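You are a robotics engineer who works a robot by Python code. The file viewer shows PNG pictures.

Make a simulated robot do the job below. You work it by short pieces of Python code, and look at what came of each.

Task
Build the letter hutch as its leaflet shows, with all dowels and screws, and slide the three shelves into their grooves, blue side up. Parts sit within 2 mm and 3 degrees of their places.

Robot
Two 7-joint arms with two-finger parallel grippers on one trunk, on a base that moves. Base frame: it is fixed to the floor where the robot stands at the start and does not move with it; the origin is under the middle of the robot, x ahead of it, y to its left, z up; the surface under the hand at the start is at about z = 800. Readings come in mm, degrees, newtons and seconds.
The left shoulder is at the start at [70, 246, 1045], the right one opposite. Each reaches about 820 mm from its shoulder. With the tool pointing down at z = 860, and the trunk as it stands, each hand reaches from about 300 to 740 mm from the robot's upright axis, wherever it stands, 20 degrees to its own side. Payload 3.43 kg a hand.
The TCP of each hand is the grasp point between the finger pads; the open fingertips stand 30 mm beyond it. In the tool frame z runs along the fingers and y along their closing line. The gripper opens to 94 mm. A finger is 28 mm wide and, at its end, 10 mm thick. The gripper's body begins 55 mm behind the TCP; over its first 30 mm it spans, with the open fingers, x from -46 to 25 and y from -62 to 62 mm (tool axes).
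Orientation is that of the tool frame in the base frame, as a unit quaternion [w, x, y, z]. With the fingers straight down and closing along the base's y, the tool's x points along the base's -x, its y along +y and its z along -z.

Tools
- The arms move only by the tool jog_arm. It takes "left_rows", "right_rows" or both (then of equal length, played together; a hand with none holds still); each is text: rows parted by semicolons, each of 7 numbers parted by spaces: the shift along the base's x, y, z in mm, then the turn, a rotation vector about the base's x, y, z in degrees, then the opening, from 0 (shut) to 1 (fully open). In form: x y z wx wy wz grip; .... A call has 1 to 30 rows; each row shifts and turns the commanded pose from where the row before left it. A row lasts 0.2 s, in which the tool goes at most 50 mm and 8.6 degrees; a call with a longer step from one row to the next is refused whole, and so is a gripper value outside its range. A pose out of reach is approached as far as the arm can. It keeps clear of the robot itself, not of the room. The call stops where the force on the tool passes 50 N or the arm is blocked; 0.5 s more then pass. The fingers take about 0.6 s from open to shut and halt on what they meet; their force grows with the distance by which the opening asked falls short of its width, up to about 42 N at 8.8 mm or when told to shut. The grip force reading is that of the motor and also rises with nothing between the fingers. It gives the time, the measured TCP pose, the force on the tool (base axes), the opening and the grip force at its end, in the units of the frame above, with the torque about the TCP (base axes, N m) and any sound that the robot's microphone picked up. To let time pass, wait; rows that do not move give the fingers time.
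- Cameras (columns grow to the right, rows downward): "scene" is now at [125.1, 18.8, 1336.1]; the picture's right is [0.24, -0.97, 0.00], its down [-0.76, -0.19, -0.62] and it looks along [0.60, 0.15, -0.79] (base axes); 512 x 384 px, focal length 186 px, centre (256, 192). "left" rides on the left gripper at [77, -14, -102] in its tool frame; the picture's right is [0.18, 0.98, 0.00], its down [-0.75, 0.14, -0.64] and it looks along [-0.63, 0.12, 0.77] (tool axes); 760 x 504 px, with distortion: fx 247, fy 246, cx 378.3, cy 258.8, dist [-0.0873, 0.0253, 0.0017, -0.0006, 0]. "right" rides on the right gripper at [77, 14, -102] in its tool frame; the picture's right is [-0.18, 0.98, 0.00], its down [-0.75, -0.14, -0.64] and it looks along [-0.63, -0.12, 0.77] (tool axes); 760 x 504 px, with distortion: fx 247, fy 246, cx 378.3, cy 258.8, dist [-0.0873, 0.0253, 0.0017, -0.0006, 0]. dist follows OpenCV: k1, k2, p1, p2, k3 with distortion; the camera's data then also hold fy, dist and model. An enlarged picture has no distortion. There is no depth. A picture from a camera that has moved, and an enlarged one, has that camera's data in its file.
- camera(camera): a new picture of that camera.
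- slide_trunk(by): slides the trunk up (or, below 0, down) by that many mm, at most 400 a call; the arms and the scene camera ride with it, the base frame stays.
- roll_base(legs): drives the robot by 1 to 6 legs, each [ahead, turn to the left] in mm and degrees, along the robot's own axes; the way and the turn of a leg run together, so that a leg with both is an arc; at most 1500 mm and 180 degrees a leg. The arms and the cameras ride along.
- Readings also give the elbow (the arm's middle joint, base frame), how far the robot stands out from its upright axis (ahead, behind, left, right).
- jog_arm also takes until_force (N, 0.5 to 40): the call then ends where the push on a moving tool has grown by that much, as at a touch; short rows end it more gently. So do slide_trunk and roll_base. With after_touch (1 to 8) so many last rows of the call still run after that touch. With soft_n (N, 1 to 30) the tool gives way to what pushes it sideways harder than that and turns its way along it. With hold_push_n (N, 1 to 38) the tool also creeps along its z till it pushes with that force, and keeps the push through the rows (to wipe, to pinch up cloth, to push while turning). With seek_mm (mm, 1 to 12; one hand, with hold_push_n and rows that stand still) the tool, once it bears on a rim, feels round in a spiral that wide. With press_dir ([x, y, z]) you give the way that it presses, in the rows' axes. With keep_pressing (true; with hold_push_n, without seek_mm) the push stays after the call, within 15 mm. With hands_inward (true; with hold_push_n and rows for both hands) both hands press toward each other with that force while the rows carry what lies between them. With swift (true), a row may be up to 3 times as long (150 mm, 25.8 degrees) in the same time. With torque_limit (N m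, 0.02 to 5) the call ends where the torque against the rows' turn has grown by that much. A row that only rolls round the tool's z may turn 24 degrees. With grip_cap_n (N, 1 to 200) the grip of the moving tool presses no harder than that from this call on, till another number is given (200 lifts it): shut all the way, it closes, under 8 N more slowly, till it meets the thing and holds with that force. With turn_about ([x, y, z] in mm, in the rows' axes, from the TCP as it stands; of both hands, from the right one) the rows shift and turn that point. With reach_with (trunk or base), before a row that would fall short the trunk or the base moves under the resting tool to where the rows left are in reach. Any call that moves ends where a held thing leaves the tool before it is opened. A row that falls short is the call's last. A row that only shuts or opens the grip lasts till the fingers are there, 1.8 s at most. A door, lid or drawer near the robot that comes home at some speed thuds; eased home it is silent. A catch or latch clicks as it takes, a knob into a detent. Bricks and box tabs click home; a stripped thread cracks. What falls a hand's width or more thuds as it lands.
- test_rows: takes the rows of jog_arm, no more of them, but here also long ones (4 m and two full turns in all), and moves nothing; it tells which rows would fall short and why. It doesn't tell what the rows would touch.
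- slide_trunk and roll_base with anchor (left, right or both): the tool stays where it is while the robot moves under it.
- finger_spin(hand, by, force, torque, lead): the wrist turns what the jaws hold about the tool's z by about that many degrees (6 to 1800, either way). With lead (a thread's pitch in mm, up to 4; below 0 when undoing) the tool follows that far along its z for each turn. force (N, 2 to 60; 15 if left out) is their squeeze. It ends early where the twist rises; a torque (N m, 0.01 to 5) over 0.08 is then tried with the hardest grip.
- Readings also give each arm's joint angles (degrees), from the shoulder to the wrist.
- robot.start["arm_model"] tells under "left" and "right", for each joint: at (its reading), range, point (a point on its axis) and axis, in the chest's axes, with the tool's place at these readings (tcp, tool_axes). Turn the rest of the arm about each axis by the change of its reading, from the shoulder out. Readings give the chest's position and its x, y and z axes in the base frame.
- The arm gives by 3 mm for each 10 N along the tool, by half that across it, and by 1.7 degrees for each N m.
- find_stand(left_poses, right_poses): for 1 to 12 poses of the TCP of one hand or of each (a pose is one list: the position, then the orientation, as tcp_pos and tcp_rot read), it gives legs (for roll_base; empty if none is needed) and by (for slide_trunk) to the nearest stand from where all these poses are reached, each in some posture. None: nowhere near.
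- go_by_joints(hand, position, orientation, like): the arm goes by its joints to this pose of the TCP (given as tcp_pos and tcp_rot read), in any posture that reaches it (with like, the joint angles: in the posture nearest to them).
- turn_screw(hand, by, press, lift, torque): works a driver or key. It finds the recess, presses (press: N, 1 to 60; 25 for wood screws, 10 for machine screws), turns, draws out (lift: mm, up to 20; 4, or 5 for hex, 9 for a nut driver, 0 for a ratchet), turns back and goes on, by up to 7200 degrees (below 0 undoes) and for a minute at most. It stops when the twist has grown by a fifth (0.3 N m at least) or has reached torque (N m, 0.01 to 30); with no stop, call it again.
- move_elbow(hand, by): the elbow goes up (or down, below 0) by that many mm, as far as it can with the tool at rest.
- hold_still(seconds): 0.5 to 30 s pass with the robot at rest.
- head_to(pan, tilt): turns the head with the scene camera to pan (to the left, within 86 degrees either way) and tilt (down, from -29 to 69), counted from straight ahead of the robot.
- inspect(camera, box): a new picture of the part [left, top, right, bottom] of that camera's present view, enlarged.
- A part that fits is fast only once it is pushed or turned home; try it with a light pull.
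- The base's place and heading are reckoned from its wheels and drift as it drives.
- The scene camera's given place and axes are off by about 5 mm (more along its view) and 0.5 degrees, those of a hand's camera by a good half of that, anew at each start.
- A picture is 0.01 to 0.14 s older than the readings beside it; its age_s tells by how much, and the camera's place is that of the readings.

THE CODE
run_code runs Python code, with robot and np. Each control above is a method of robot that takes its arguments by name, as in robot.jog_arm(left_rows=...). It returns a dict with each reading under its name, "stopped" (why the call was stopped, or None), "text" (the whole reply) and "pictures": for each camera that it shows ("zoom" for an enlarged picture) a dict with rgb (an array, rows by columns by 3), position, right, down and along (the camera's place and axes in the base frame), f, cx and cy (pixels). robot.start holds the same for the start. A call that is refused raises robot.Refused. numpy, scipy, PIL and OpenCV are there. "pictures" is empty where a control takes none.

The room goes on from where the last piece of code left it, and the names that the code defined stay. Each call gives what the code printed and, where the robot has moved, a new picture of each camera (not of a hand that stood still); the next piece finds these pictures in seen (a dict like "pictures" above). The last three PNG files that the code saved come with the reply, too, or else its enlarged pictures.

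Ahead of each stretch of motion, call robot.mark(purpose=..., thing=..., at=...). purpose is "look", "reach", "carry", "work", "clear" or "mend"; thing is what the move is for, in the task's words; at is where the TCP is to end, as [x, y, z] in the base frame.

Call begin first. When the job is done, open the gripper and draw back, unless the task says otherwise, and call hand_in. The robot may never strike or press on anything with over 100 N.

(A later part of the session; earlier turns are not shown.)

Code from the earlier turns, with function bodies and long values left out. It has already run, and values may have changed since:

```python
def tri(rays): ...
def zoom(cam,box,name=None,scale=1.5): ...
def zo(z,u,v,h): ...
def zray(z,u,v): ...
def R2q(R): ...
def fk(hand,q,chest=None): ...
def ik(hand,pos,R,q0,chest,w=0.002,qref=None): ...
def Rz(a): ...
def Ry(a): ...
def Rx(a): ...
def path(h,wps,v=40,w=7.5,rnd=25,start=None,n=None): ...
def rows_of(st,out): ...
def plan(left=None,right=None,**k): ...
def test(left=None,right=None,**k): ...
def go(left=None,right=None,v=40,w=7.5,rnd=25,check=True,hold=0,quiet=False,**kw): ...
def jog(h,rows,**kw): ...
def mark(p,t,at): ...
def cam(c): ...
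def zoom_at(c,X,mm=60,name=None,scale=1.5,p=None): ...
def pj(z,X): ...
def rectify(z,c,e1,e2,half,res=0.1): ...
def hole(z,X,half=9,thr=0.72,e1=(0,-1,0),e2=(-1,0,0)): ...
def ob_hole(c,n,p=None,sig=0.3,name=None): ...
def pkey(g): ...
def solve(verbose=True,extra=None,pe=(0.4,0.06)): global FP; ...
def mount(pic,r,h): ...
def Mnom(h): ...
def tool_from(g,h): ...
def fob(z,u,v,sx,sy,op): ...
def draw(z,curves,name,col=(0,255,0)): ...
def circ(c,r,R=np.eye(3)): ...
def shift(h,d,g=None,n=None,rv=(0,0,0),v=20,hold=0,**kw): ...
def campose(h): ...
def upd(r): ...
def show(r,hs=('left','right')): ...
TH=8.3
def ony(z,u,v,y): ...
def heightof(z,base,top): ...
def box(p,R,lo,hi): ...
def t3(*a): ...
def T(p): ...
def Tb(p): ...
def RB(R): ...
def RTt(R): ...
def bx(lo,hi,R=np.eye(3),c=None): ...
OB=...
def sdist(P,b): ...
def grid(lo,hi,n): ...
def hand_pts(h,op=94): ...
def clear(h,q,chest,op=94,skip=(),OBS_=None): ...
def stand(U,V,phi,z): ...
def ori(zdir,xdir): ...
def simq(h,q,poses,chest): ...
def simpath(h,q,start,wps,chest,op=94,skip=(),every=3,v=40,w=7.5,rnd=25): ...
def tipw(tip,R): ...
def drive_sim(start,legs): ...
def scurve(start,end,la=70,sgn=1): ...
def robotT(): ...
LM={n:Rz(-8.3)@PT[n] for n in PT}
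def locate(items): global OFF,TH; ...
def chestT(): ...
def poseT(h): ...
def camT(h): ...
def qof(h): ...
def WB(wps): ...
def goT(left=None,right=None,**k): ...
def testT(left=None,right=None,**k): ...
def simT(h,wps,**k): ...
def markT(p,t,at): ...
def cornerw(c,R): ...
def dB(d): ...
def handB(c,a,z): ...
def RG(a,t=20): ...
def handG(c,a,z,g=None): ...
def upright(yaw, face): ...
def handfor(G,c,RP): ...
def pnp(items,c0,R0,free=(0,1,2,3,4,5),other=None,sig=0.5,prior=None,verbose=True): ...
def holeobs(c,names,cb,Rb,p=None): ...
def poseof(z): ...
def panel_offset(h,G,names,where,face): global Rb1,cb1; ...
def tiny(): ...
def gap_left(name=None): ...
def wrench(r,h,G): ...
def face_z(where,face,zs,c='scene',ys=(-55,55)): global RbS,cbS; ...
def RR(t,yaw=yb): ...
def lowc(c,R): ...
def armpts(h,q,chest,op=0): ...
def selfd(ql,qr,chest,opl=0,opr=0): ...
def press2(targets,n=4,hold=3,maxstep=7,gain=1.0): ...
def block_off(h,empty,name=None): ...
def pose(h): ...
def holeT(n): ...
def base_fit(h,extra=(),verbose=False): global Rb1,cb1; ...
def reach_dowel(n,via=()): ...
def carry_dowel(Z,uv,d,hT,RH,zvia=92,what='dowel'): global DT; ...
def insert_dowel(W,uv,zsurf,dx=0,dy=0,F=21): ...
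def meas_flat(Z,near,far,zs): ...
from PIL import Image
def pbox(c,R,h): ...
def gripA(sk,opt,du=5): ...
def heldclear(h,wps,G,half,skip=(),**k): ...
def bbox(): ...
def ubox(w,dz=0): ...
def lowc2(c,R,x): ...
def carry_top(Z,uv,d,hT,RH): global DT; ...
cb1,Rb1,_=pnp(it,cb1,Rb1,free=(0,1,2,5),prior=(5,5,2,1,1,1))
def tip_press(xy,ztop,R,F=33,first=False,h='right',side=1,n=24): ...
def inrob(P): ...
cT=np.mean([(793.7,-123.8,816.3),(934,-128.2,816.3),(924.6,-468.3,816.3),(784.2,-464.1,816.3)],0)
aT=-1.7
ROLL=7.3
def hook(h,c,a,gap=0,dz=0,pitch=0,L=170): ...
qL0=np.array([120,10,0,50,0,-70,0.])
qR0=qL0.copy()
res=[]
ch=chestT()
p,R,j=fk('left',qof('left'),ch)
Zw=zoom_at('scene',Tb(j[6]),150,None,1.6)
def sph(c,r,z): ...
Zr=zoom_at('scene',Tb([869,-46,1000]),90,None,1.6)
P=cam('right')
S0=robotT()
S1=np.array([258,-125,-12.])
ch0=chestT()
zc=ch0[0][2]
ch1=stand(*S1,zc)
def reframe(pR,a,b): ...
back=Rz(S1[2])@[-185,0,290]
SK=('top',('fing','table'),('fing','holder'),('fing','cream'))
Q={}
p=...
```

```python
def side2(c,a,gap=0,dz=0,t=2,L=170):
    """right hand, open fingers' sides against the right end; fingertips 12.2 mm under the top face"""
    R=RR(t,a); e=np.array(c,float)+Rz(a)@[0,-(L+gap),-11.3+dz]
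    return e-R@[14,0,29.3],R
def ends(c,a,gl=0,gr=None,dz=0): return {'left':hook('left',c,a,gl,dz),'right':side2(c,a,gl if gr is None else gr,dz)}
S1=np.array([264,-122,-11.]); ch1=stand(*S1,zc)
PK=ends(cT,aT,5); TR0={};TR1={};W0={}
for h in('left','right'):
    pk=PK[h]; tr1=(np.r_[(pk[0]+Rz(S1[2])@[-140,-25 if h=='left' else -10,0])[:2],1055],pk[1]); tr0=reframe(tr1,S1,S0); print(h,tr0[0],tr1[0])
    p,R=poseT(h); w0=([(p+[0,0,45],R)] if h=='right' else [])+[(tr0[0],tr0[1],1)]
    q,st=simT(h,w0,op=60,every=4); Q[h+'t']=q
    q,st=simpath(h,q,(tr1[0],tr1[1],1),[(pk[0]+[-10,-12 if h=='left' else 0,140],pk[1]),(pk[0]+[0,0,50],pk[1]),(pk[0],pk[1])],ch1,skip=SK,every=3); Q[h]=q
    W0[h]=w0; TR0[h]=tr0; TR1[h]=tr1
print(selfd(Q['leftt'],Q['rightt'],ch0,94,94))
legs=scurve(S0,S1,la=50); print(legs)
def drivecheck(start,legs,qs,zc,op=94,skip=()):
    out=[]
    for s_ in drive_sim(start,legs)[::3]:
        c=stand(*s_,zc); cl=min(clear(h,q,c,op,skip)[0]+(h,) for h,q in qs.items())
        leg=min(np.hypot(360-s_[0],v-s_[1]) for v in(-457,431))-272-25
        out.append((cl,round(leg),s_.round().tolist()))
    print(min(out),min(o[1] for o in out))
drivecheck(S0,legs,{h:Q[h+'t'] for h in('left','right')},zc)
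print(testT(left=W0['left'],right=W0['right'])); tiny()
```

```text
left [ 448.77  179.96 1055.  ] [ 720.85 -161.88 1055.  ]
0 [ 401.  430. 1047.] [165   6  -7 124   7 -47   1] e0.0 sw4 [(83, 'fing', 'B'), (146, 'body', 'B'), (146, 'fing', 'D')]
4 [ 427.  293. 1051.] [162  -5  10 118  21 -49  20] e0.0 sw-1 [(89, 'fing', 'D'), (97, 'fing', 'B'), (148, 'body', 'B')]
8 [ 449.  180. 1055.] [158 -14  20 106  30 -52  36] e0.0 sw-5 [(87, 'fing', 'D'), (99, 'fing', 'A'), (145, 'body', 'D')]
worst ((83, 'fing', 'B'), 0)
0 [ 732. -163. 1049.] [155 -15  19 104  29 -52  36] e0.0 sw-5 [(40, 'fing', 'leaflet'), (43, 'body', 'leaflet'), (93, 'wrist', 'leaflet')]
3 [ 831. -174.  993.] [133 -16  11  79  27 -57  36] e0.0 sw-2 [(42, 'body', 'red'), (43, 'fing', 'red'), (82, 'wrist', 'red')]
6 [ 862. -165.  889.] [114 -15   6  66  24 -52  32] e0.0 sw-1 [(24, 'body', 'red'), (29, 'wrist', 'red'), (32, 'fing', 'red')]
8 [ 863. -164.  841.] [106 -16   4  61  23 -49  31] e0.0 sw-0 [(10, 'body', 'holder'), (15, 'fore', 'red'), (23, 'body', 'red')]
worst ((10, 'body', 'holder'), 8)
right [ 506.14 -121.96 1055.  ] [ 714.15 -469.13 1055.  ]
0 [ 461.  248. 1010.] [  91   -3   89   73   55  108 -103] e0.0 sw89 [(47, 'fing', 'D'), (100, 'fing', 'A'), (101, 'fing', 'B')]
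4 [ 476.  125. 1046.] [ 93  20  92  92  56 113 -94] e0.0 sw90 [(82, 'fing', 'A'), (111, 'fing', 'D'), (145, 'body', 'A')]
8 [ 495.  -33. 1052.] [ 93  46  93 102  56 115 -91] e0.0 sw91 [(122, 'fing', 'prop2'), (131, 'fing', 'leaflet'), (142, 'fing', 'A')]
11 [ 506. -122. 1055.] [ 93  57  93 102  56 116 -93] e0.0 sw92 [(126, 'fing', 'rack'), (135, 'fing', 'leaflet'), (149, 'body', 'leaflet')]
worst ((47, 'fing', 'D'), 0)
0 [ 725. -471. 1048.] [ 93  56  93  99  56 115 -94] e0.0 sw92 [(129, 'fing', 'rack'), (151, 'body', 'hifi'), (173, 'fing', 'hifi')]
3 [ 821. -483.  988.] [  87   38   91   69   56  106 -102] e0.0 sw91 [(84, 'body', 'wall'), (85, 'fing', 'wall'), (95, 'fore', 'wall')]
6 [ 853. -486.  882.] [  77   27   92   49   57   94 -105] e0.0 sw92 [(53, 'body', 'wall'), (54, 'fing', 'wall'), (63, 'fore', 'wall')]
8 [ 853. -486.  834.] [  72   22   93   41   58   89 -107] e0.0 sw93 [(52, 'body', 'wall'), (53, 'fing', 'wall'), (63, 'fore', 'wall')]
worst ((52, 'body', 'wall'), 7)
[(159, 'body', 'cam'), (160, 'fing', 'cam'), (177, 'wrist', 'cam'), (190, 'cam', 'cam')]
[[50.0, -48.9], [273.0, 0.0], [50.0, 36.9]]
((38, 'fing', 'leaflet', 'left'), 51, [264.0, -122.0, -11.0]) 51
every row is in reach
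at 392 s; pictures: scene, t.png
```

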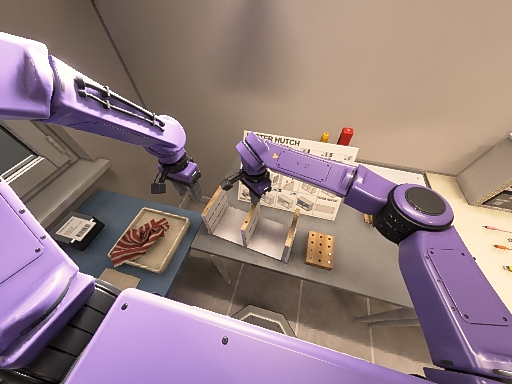

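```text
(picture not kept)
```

```python
S2=np.array([0,115,0.]); ch2=stand(*S2,zc); cH=cb1+[0,0,139+14.4]; cH[2]=970.4; yb=np.degrees(np.arctan2(Rb1[1,0],Rb1[0,0]))
cC=cT+Rz(S1[2])@[-150,-25,195]; Q2={}
for h in('left','right'):
    q,st=simpath(h,Q[h],(*PK[h],1),[(PK[h][0]+[0,-15,195],PK[h][1]),ends(cC,aT)[h]],ch1,skip=SK,every=20); Q2[h]=q
    st2=reframe(st[:2],S1,S2)
    q,st=simpath(h,q,(*st2,1),[ends(cH+[0,0,40],yb)[h],ends(cH,yb)[h]],ch2,every=20)
drivecheck(S1,scurve(S1,S2,la=50,sgn=-1),Q2,zc); print(scurve(S1,S2,la=50,sgn=-1))
markT('reach','top board',PK['right'][0])
r=goT(left=W0['left'],right=W0['right'],v=40,rnd=20)
r=upd(robot.roll_base(legs=legs)); show(r); print(robotT())
r=upd(robot.head_to(pan=-5,tilt=42))
P=cam('scene'); Image.fromarray(P['rgb']).resize((1280,960),Image.BICUBIC).save('a.png')
```

```text
0 [ 863. -165.  852.] [108 -16   5  62  23 -49  31] e0.0 sw-0 [(20, 'fore', 'red'), (21, 'body', 'holder'), (24, 'body', 'red')]
10 [ 711. -165. 1036.] [157 -15  21 108  29 -48  36] e0.0 sw-4 [(39, 'body', 'leaflet'), (39, 'fing', 'leaflet'), (82, 'wrist', 'leaflet')]
worst ((20, 'fore', 'red'), 0)
0 [ 446.  169. 1036.] [157 -14  20 110  28 -48  34] e0.0 sw-4 [(65, 'fing', 'D'), (79, 'fing', 'A'), (126, 'body', 'D')]
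8 [437. 379. 995.] [153  10  -2 118   9 -42   0] e0.0 sw8 [(34, 'fing', 'B'), (68, 'fing', 'D'), (91, 'body', 'B')]
worst ((34, 'fing', 'B'), 8)
0 [ 853. -487.  845.] [  73   24   93   43   58   90 -106] e0.0 sw92 [(52, 'body', 'wall'), (53, 'fing', 'wall'), (63, 'fore', 'wall')]
10 [ 702. -477. 1029.] [ 90  60  93 105  56 112 -92] e0.0 sw92 [(121, 'fing', 'rack'), (140, 'body', 'hifi'), (162, 'body', 'rack')]
worst ((52, 'body', 'wall'), 0)
0 [ 493. -139. 1029.] [ 90  60  93 106  56 112 -89] e0.0 sw92 [(95, 'fing', 'rack'), (125, 'fing', 'leaflet'), (143, 'body', 'rack')]
8 [404.  69. 988.] [ 81  33  96 115  47 112 -39] e0.0 sw97 [(31, 'fing', 'A'), (89, 'body', 'A'), (120, 'wrist', 'A')]
worst ((31, 'fing', 'A'), 8)
((39, 'body', 'leaflet', 'left'), 51, [264.0, -122.0, -11.0]) 51
[[-50.0, -36.6], [-261.9, 0.0], [-50.0, 47.6]]
t 394.9 stopped: None
  left [ 415.8  248.5 1054.3] z [0.04, -0.119, -0.992] y [-0.318, 0.94, -0.125] F [-0.3, -1.0, 0.2]  T [-0.02, 0.04, 0.0] open 93.3 gf 0.1 q [155, -9, 24, 106, 19, -51, 44] elb [151, 350, 1446]
  right [ 516.7  -42.4 1052.8] z [-0.017, 0.037, -0.999] y [0.949, 0.316, -0.005] F [-0.1, 0.7, -0.2]  T [0.0, -0.01, 0.04] open 93.9 gf 0.1 q [93, 57, 93, 101, 56, 116, -94] elb [295, -296, 1208]
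   {'stops so far': '1, the hardest at 86 N'}
t 401.4 stopped: None
  left [ 730.9  -75.  1054.2] z [0.012, -0.125, -0.992] y [-0.093, 0.988, -0.126] F [-0.8, -0.2, -0.2]  T [-0.02, -0.03, -0.02] open 93.3 gf 0.1 q [155, -9, 23, 106, 19, -51, 43] elb [496, 84, 1446]
  right [ 762.  -380.9 1052.7] z [-0.006, 0.038, -0.999] y [0.996, 0.091, -0.003] F [-0.4, -0.5, 0.1]  T [0.01, -0.04, 0.0] open 93.9 gf 0.1 q [93, 57, 93, 101, 56, 116, -94] elb [492, -578, 1211]
   {'stops so far': '1, the hardest at 86 N'}
[ 259.88 -133.34  -11.99]
at 403 s; pictures: scene, right, left, a.png
```

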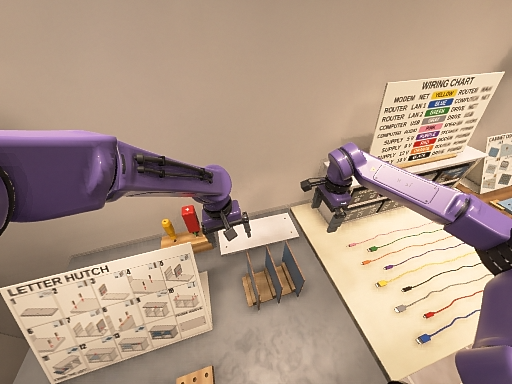

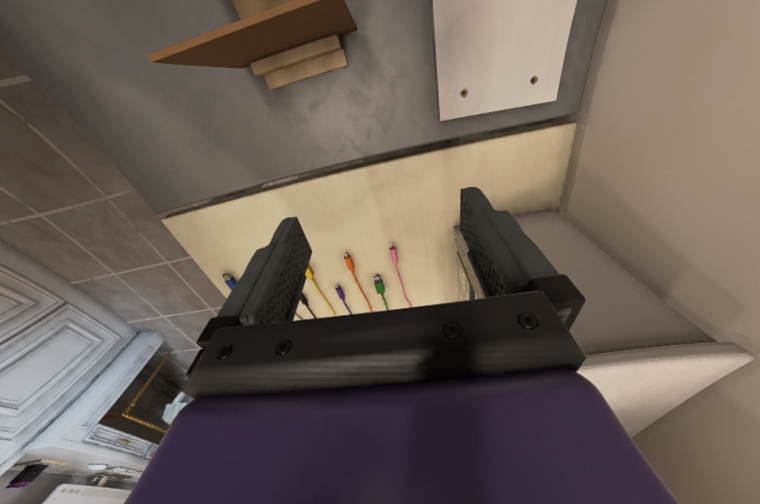

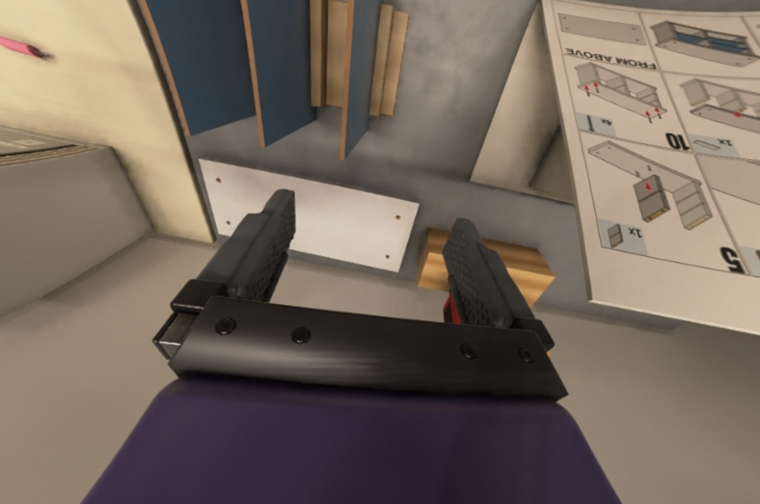

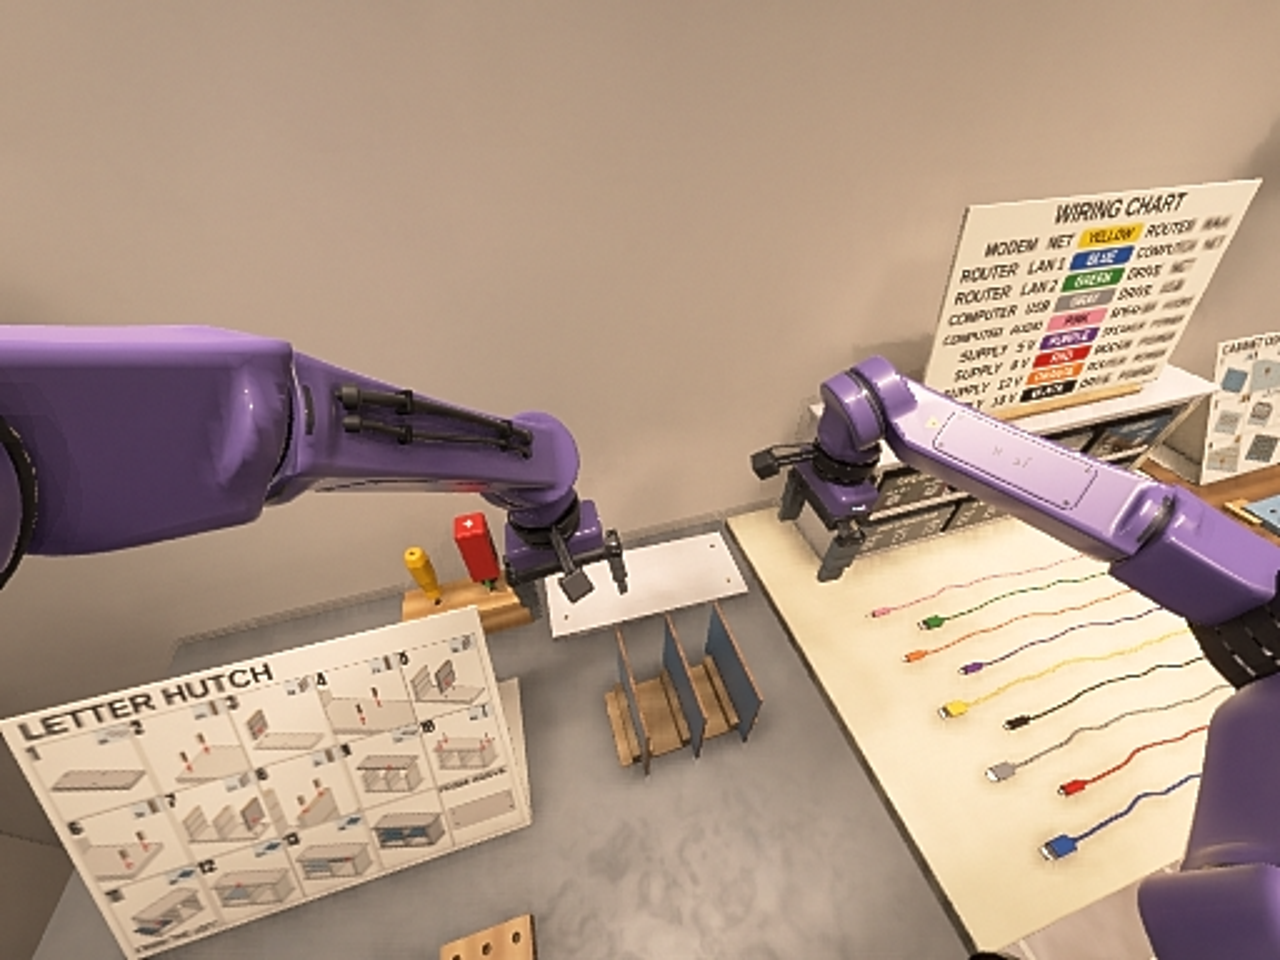

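```python
Za=zoom('scene',[215,200,305,268],'a.png',2)
Zb=zoom('scene',[160,300,245,384],'b.png',1.5)
Zr=zoom('right',[425,40,585,146],'c.png',1.3)
```

```text
at 403 s; pictures: a.png, b.png, c.png
```

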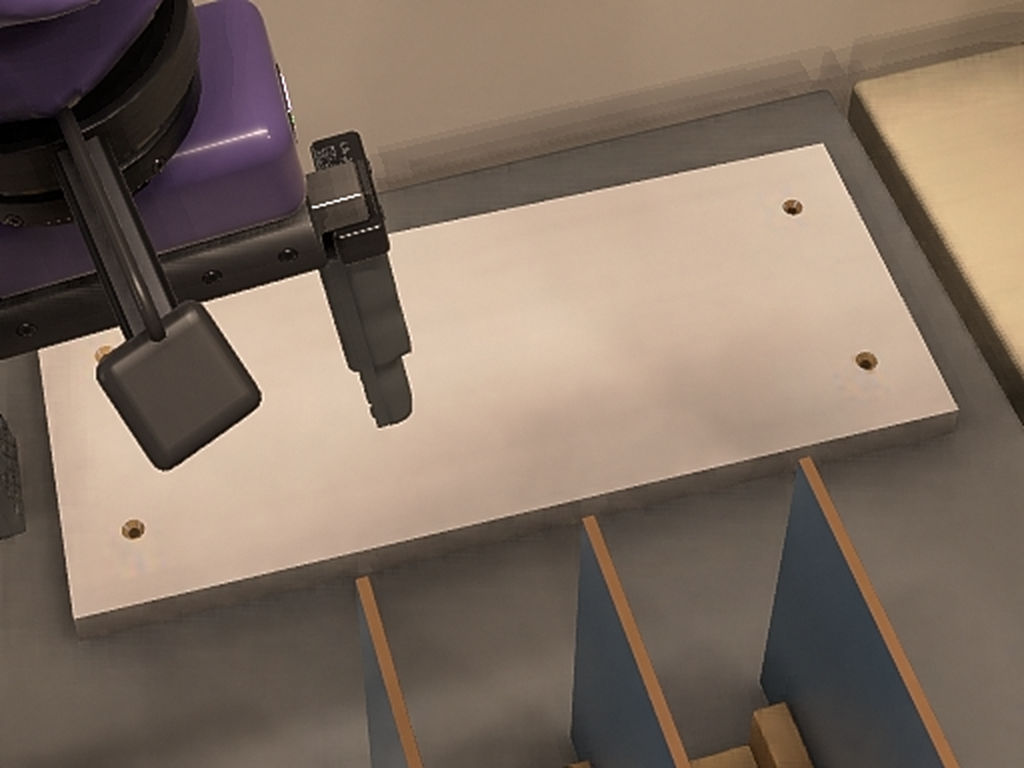

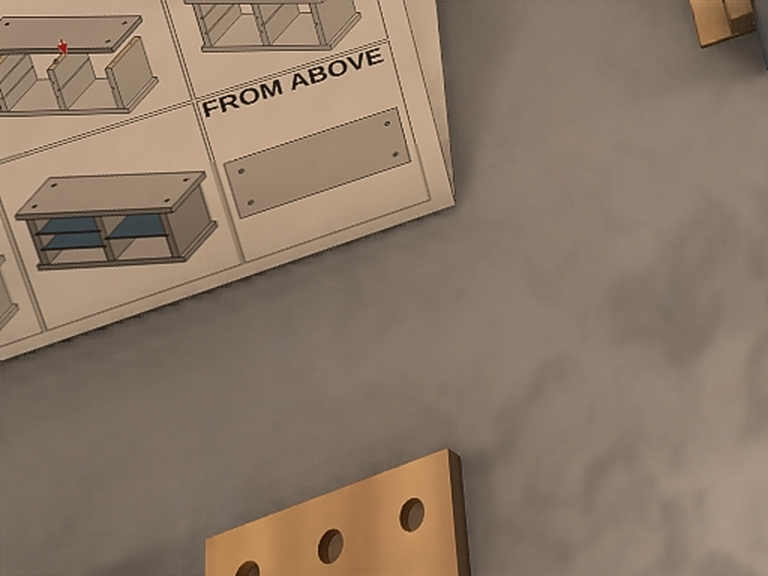

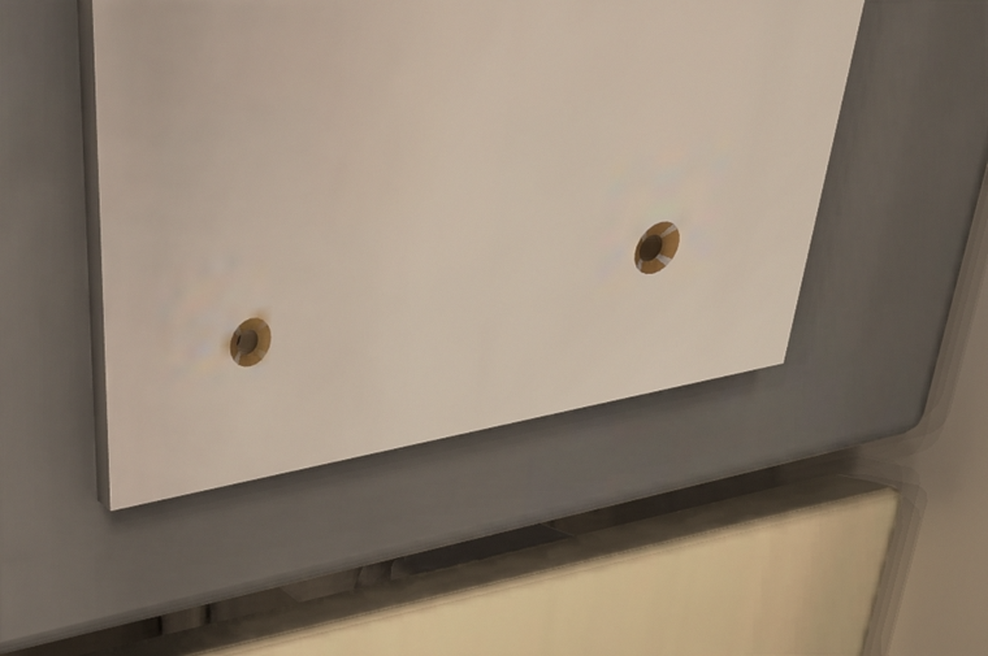

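```python
TL={'FL':(793.7,-123.8,816.3),'BL':(934,-128.2,816.3),'BR':(924.6,-468.3,816.3),'FR':(784.2,-464.1,816.3)}
locate([(Za,74,619,np.array(TL['FL'])),(Za,824,143,np.array(TL['BR'])),(Za,958,409,np.array(TL['FR'])),(Zb,455,205,LM['lfBR']),(Zb,448,448,LM['kBR']),(Zb,205,540,LM['kBL'])])
print(robotT())
pts={'FL':(Za,74,619),'BR':(Za,824,143),'FR':(Za,958,409),'hFL':(Za,133,529),'hBR':(Za,792.5,207),'hFR':(Za,866,360.5),'rFR':(Zr,111,511),'rBR':(Zr,784,363),'rhF':(Zr,250.5,342),'rhB':(Zr,657,247.5)}
for k,(z,u,v) in pts.items(): print(k,T(zo(z,u,v,816.4)))
Zl=zoom('left',[340,180,470,285],'a.png',1.3)
Zs=zoom('scene',[232,236,317,316],'b.png',2)
Zs2=zoom('left',[130,0,430,180],'c.png',1.5)
```

```text
TH 7.684566144041522 OFF [-0.3 -3.1  0. ] res [[0.4, 0.6], [-0.6, -0.2], [-0.4, 1.0], [-0.3, -0.3], [0.2, -0.6], [0.7, -0.5]]
[ 260.41 -121.41  -11.48]
FL [ 794.12 -123.25  816.4 ]
BR [ 923.87 -468.37  816.4 ]
FR [ 783.84 -463.02  816.4 ]
hFL [ 823.73 -149.46  816.4 ]
hBR [ 894.81 -441.34  816.4 ]
hFR [ 814.64 -438.52  816.4 ]
rFR [ 784.29 -462.36  816.4 ]
rBR [ 924.44 -466.62  816.4 ]
rhF [ 815.03 -437.59  816.4 ]
rhB [ 895.1  -440.07  816.4 ]
at 403 s; pictures: a.png, b.png, c.png
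```

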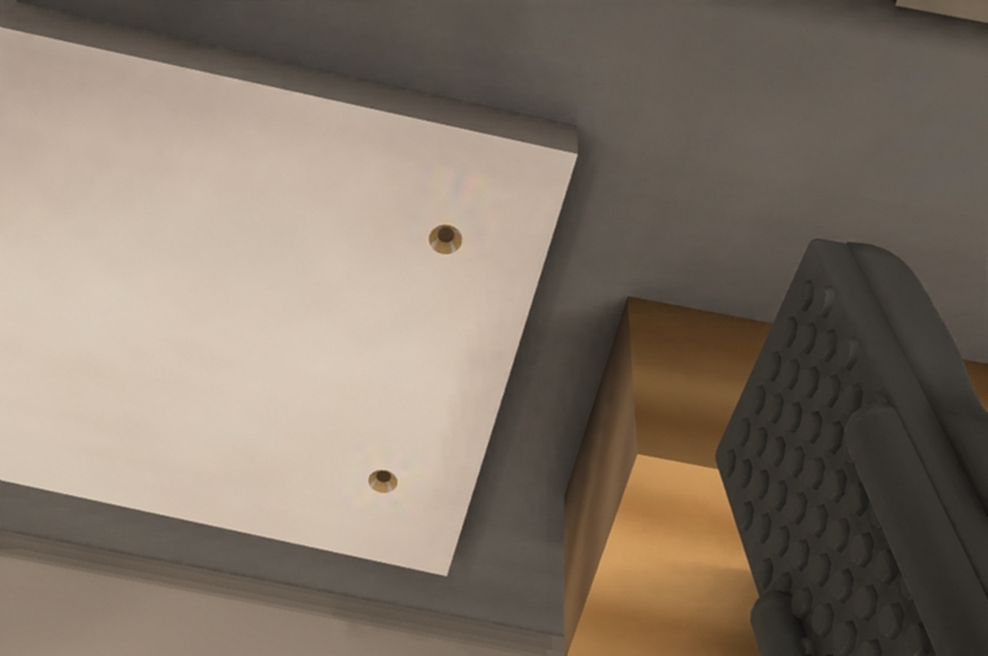

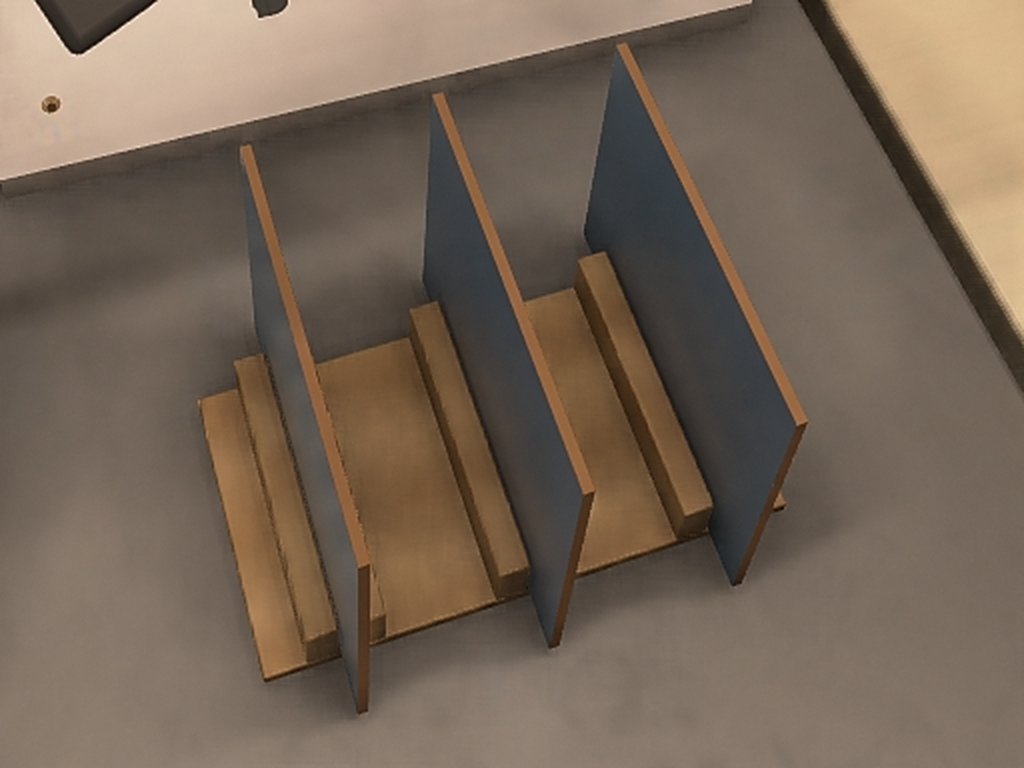

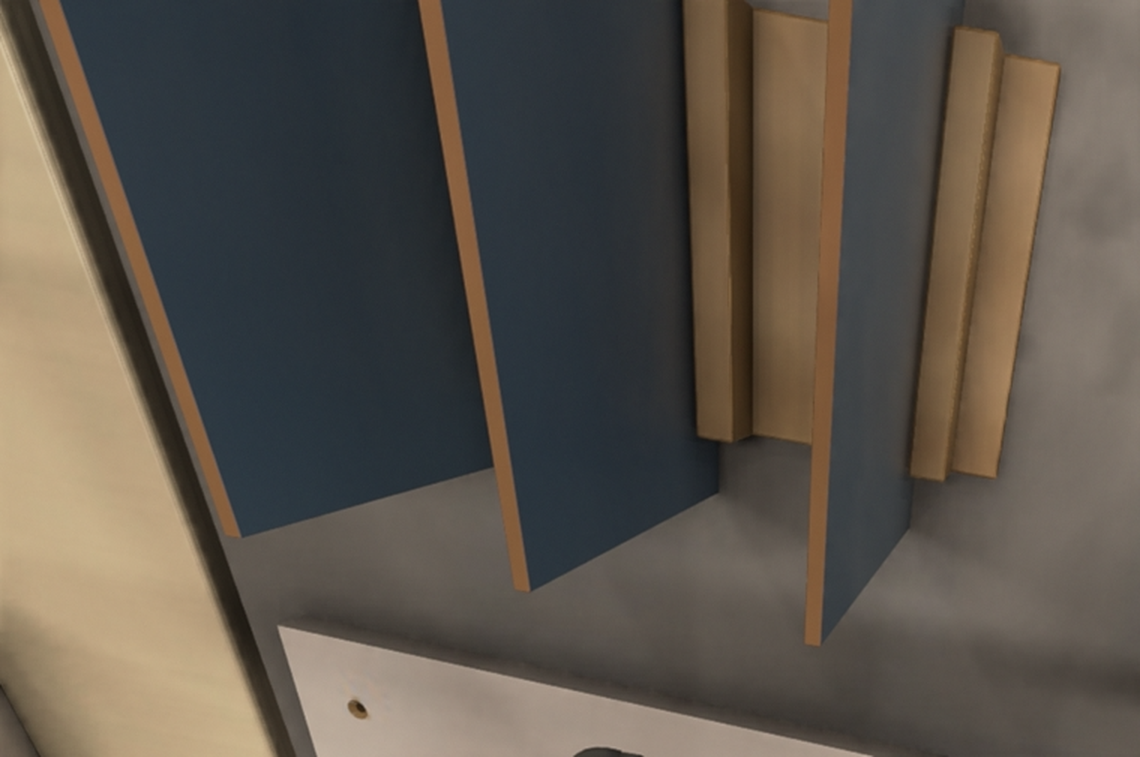

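```python
def tr(*o): 
    X,e=tri([zray(*x) for x in o]); return T(X),np.round(e,1)
Zs3=zoom('right',[130,0,380,110],'a.png',1.5)
for k,a,b in (('s1 top back',(Zs,245.5,146),(Zs2,813,644)),('s2 top back',(Zs,437.5,94),(Zs2,522.5,590)),('s3 top back',(Zs,621,44),(Zs2,234,536)),('s2 bot back',(Zs,423,279),(Zs2,719,494))): print(k,*tr(a,b))
for nm,tb,tf,bf in (('s1',(245.5,146),(363.5,566),(364,712)),('s2',(437.5,94),(589,492),(555,645)),('s3',(621,44),(801,423),(738,583))):
    for zt_ in (944,):
        A_=T(zo(Zs,*tb,zt_)); B_=T(zo(Zs,*tf,zt_)); print(nm,A_,B_,np.linalg.norm(A_-B_),[T(zo(Zs,*bf,z_)).round(1).tolist() for z_ in(805,808)])
TM={'FL':(-70,170,0),'BL':(70,170,0),'FR':(-70,-170,0),'BR':(70,-170,0),'hFL':(-40,144.6,0),'hBL':(40,144.6,0),'hFR':(-40,-144.6,0),'hBR':(40,-144.6,0)}
cS,RS,_=pnp([(Za,74,619,TM['FL']),(Za,824,143,TM['BR']),(Za,958,409,TM['FR']),(Za,133,529,TM['hFL']),(Za,792.5,207,TM['hBR']),(Za,866,360.5,TM['hFR'])],cT,Rz(aT),free=(0,1,2,5))
cL,RL,_=pnp([(Zl,577,154,TM['FL']),(Zl,447,576,TM['BL']),(Zl,445.5,239,TM['hFL']),(Zl,383,481,TM['hBL']),(Zs2,277,625,TM['FR']),(Zs2,358,708,TM['hFR'])],cT,Rz(aT),free=(0,1,2,5))
cR,RR_,_=pnp([(Zr,111,511,TM['FR']),(Zr,784,363,TM['BR']),(Zr,250.5,342,TM['hFR']),(Zr,657,247.5,TM['hBR'])],cT,Rz(aT),free=(0,1,2,5))
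```

```text
s1 top back [ 704.79 -211.79  948.23] [0. 0.]
s2 top back [ 705.24 -281.44  947.53] [0.1 0.1]
s3 top back [ 705.67 -351.3   946.9 ] [0.2 0.2]
s2 bot back [ 706.25 -279.99  809.01] [0.3 0.3]
s1 [ 707.19 -212.2   944.  ] [ 567.52 -211.86  944.  ] 139.66889357897773 [[568.1, -212.7, 805.0], [567.3, -212.5, 808.0]]
s2 [ 707.32 -282.28  944.  ] [ 567.82 -282.25  944.  ] 139.50314833014897 [[568.7, -283.0, 805.0], [567.9, -282.5, 808.0]]
s3 [ 707.56 -352.44  944.  ] [ 567.95 -352.06  944.  ] 139.61102886747568 [[568.6, -353.3, 805.0], [567.8, -352.4, 808.0]]
pnp [ 858.74 -295.29  816.96] d [-0.38  0.81  0.66  0.    0.   -0.08] sd [0.52 0.25 0.78 0.07] other [] 
  res [-0.3, -0.6, -1.5, 0.4, 0.6, -0.1, 0.2, 0.2, 0.1, 0.3, 0.7, -0.1]
pnp [ 857.74 -295.54  816.19] d [-1.39  0.56 -0.11  0.    0.   -0.18] sd [0.24 0.15 0.37 0.07] other [] 
  res [0.5, 0.1, -0.6, -0.7, 0.3, 0.3, -0.0, -0.2, 0.3, -0.3, -0.7, 1.0]
pnp [ 859.3  -294.33  817.06] d [ 0.17  1.77  0.76  0.    0.   -0.06] sd [0.38 0.14 0.7  0.11] other [] 
  res [-0.3, -0.6, 0.0, -0.5, 0.1, 0.5, 0.2, 0.4]
at 403 s; pictures: a.png
```

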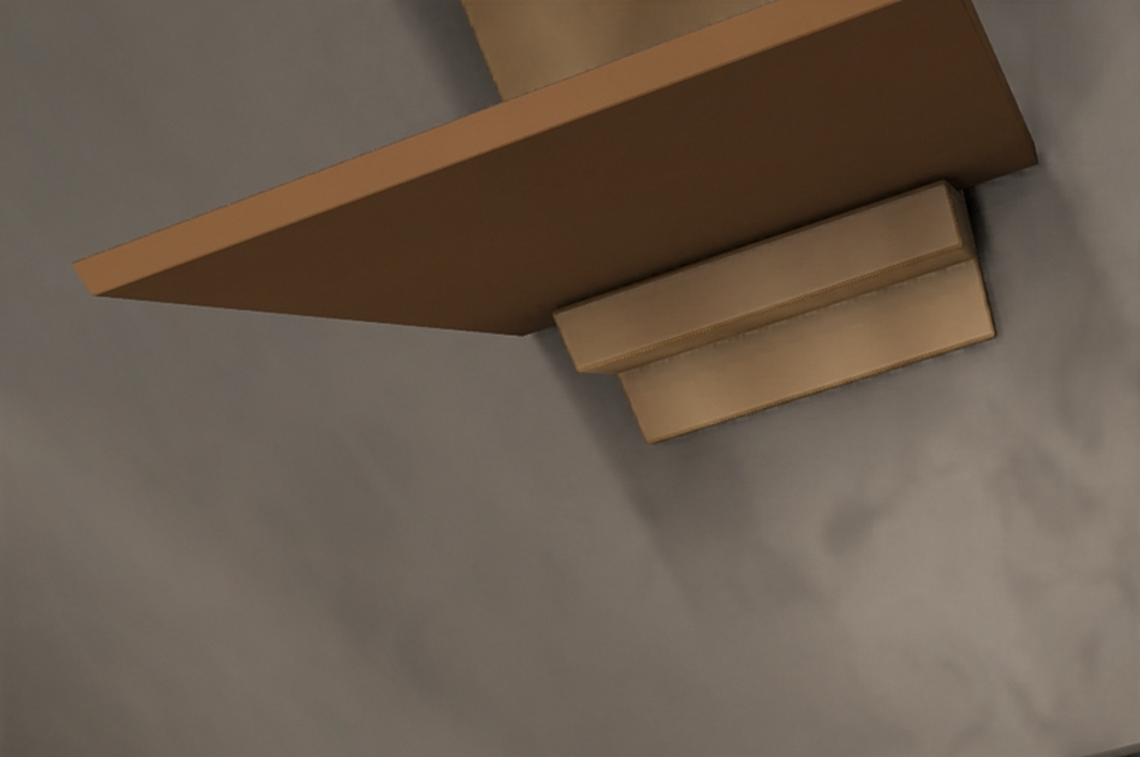

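```python
print('s3',tr((Zs,807,424),(Zs3,97,296)),tr((Zs,742,584),(Zs3,524,336)))
OB['chart']=bx((780,-1100,1050),(900,-700,1400))
aT=-1.8
PKL=hook('left',cL,aT,5); PKR=side2(cR,aT,5)
markT('reach','top board',PKR[0])
wl=[(PKL[0]+[-10,-12,140],PKL[1],1),(PKL[0]+[0,0,55],PKL[1]),(PKL[0]+[0,0,22],PKL[1])]
wr=[(PKR[0]+[-10,0,140],PKR[1],1),(PKR[0]+[0,0,55],PKR[1]),(PKR[0]+[0,0,22],PKR[1])]
simT('left',wl,skip=SK,every=10); simT('right',wr,skip=SK,every=10)
r=goT(left=wl,right=wr,v=35,rnd=20,hold=1)
def tbox(c,R): return [np.array([Tb(x) for x in s_]) for s_ in box(c,R,(-70,-170,-14.4),(70,170,0))]+[circ(Tb(c+R@np.array(TM[k])),4.2) for k in TM if k[0]=='h']
Zl=zoom('left',[330,20,650,300],None,1.5); draw(Zl,tbox(cL,RL),'a.png')
Zr=zoom('right',[150,80,620,300],None,1.5); draw(Zr,tbox(cR,RR_),'b.png')
Zs=zoom('scene',[160,170,330,290],'c.png',2)
```

```text
s3 (array([ 567.29, -353.48,  943.93]), array([0.2, 0.2])) (array([ 567.95, -353.93,  805.61]), array([0.5, 0.5]))
0 [ 725. -169. 1048.] [153 -10  23 104  19 -51  43] e0.0 sw2 [(45, 'fing', 'leaflet'), (48, 'body', 'leaflet'), (95, 'wrist', 'leaflet')]
8 [ 862. -164.  863.] [109 -11  10  63  14 -50  36] e0.0 sw6 [(22, 'body', 'red'), (22, 'fore', 'red'), (25, 'wrist', 'red')]
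worst ((22, 'body', 'red'), 7)
0 [ 716. -476. 1047.] [ 93  56  93  99  56 114 -94] e0.0 sw92 [(132, 'fing', 'rack'), (145, 'body', 'hifi'), (167, 'fing', 'hifi')]
8 [ 853. -484.  857.] [  74   22   93   42   58   91 -107] e0.0 sw92 [(52, 'body', 'wall'), (53, 'fing', 'wall'), (63, 'fore', 'wall')]
worst ((52, 'body', 'wall'), 7)
t 405.4 stopped: None
  left [876.3 -49.3 863.6] z [0.017, -0.125, -0.992] y [-0.103, 0.987, -0.126] F [0.1, 0.4, 0.0]  T [-0.02, -0.01, 0.03] open 93.3 gf 0.1 q [109, -11, 10, 63, 14, -49, 35] elb [632, 73, 1265]
  right [ 910.7 -369.   856.1] z [-0.003, 0.038, -0.999] y [0.995, 0.099, 0.0] F [-0.1, 0.0, -0.4]  T [-0.01, -0.01, 0.01] open 93.9 gf 0.1 q [76, 22, 90, 41, 61, 90, -107] elb [589, -434, 1130]
   {'stops so far': '1, the hardest at 86 N'}
at 405 s; pictures: scene, right, left, a.png, b.png, c.png
```

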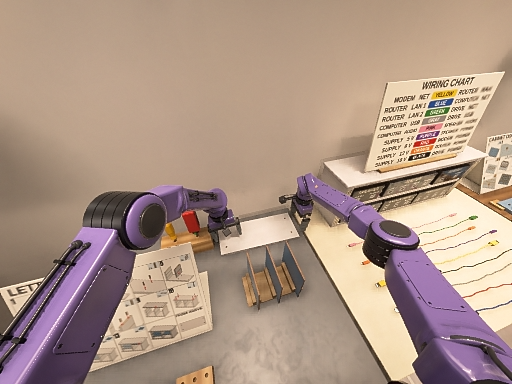

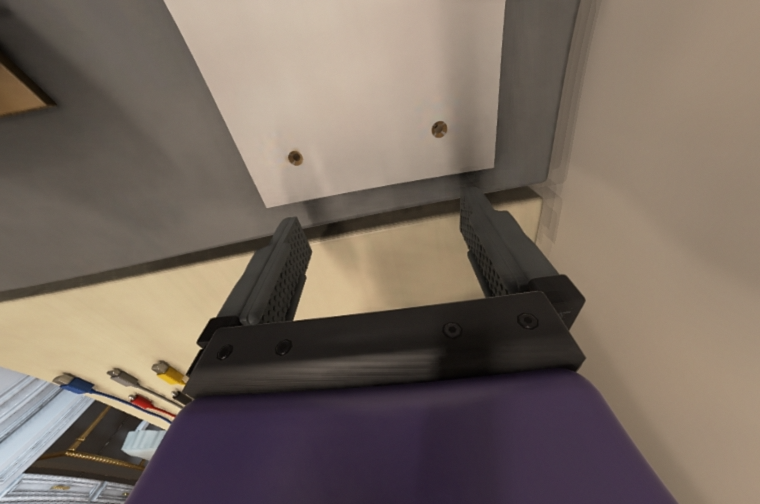

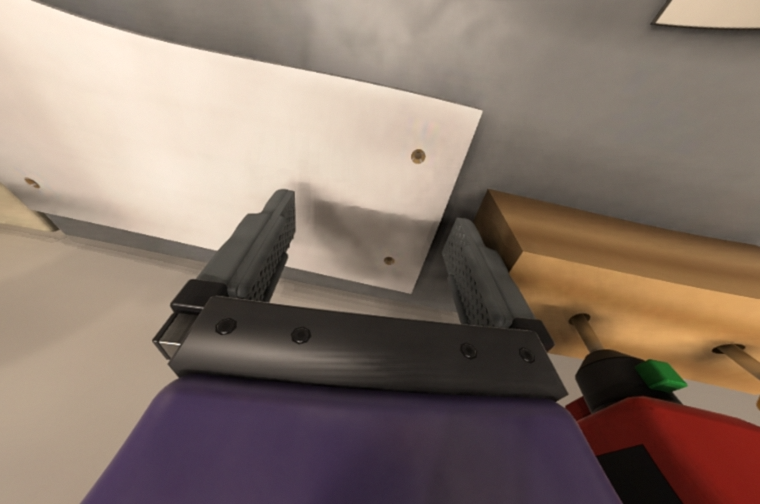

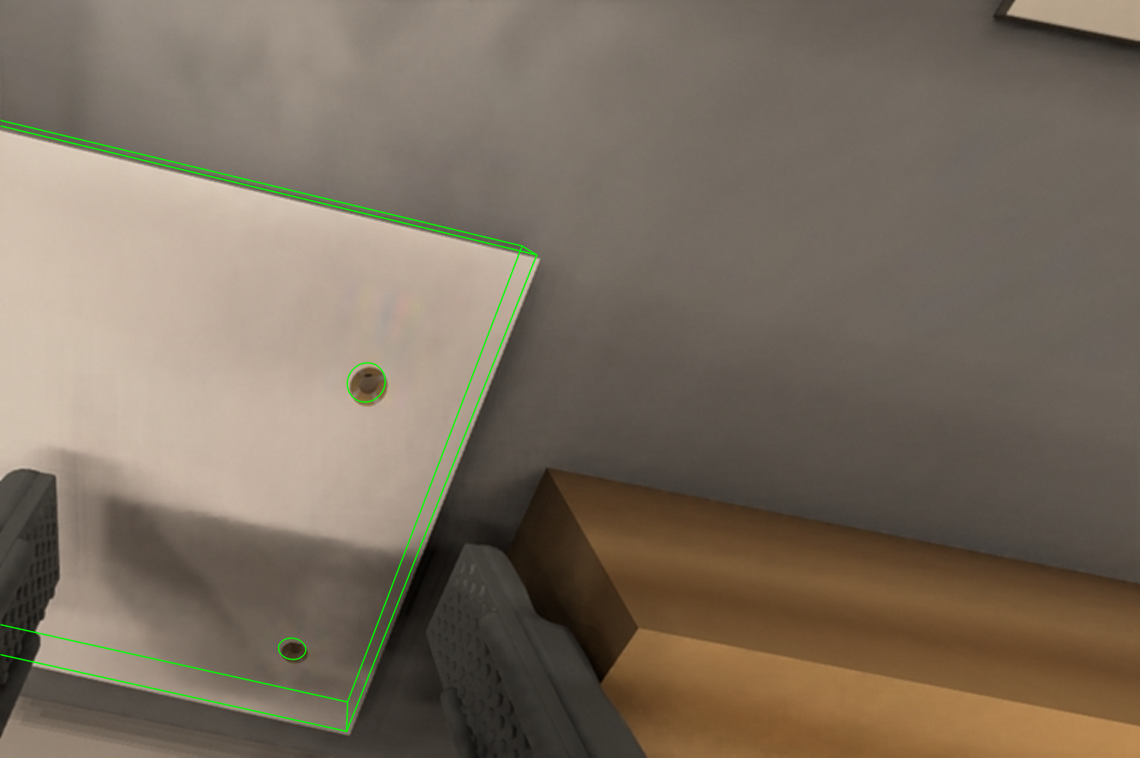

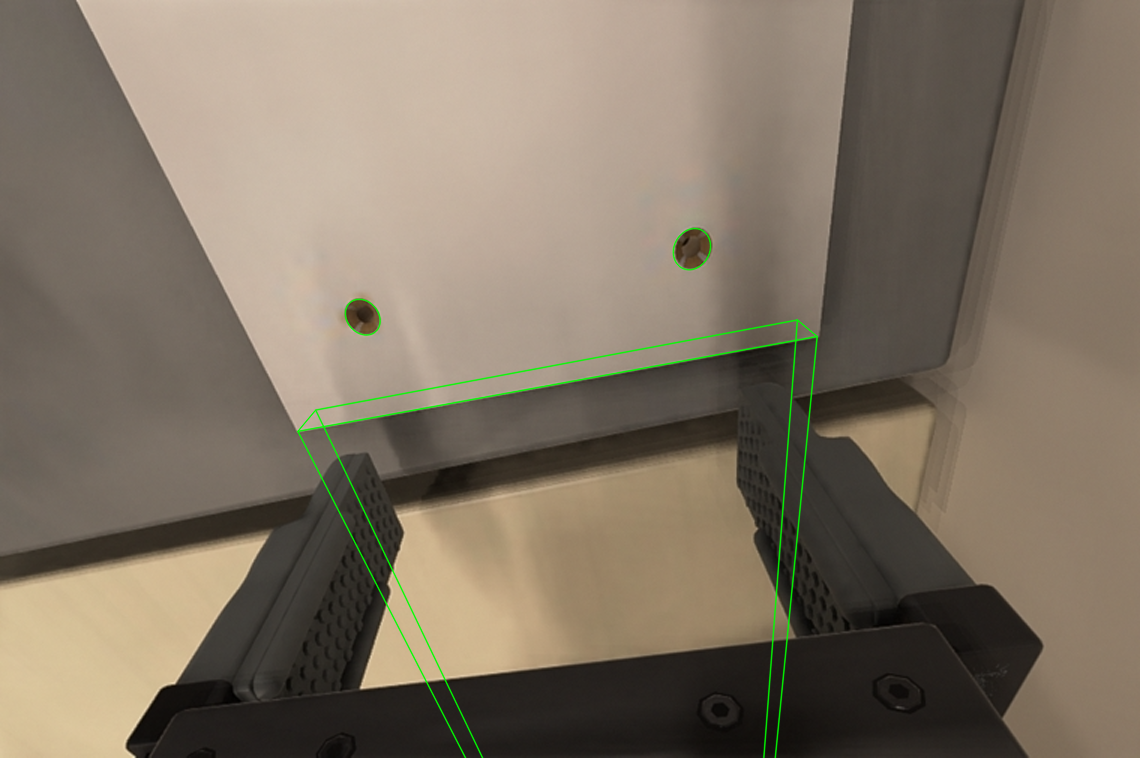

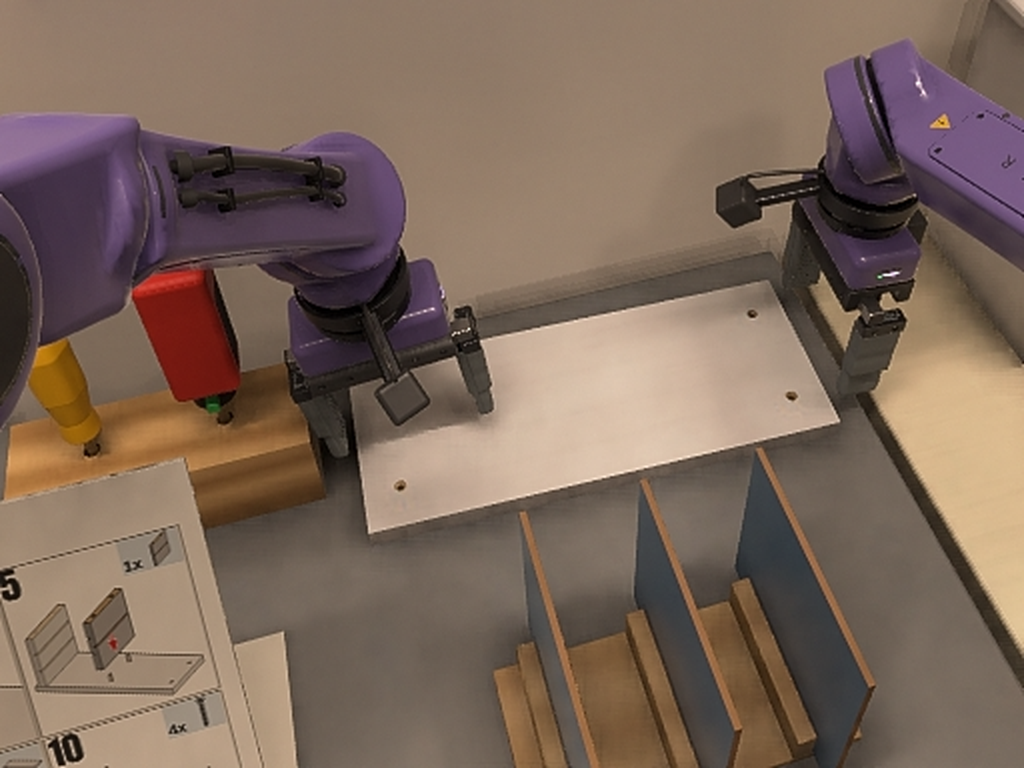

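```python
a=T(zo(Zl,549,469,802)); print('holder bottom front',a,[T(zo(Zl,638,628,z_)).round(1).tolist() for z_ in(860,865,870,877)])
print(tr((Zl,638,628),(Zs,314,444)), T(zo(Zs,326,498,802)))
p,R=poseof(Zl)
# finger outline from the right camera: points on the +x side face (x=14)
pr_,Rr_=poseof(Zr)
def ontool(Z,u,v,x=14):
    p,R=poseof(Z); o,d=zray(Z,u,v); o=R.T@(T(o)-p); d=R.T@(Rz(-TH)@d); return (o+d*(x-o[0])/d[0]).round(1)
for uv in((741,385),(785,386),(815,433),(848,437),(915,512),(975,585),(900,597),(1040,645),(370,456),(340,457),(302,518),(275,527),(230,606),(178,683),(128,745)): print(uv,ontool(Zr,*uv))
print('board end',cL+RL@[0,170,0],'pad',p+R@[0,47,29.3]); tiny()
```

```text
holder bottom front [838.31 -97.31 802.  ] [[844.8, -90.5, 860.0], [841.8, -93.9, 865.0], [838.8, -97.3, 870.0], [834.6, -102.0, 877.0]]
(array([ 834.85, -100.85,  874.34]), array([1.2, 1.2])) [838.24 -97.97 802.  ]
(741, 385) [14.  49.  30.6]
(785, 386) [14.  58.1 26.2]
(815, 433) [14.  57.   3.4]
(848, 437) [14.  62.2 -0.1]
(915, 512) [ 14.   62.8 -25.6]
(975, 585) [ 14.   62.5 -43. ]
(900, 597) [ 14.   52.3 -43.5]
(1040, 645) [ 14.   64.1 -54.1]
(370, 456) [ 14.  -46.7  26.6]
(340, 457) [ 14.  -55.8  28.9]
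(302, 518) [ 14.  -56.7   2.1]
(275, 527) [ 14.  -62.6   0.1]
(230, 606) [ 14.  -61.5 -25. ]
(178, 683) [ 14.  -62.4 -42.8]
(128, 745) [ 14.  -64.4 -54. ]
board end [ 863.31 -125.63  816.19] pad [ 864.17 -119.53  828.09]
at 405 s; pictures: t.png
```

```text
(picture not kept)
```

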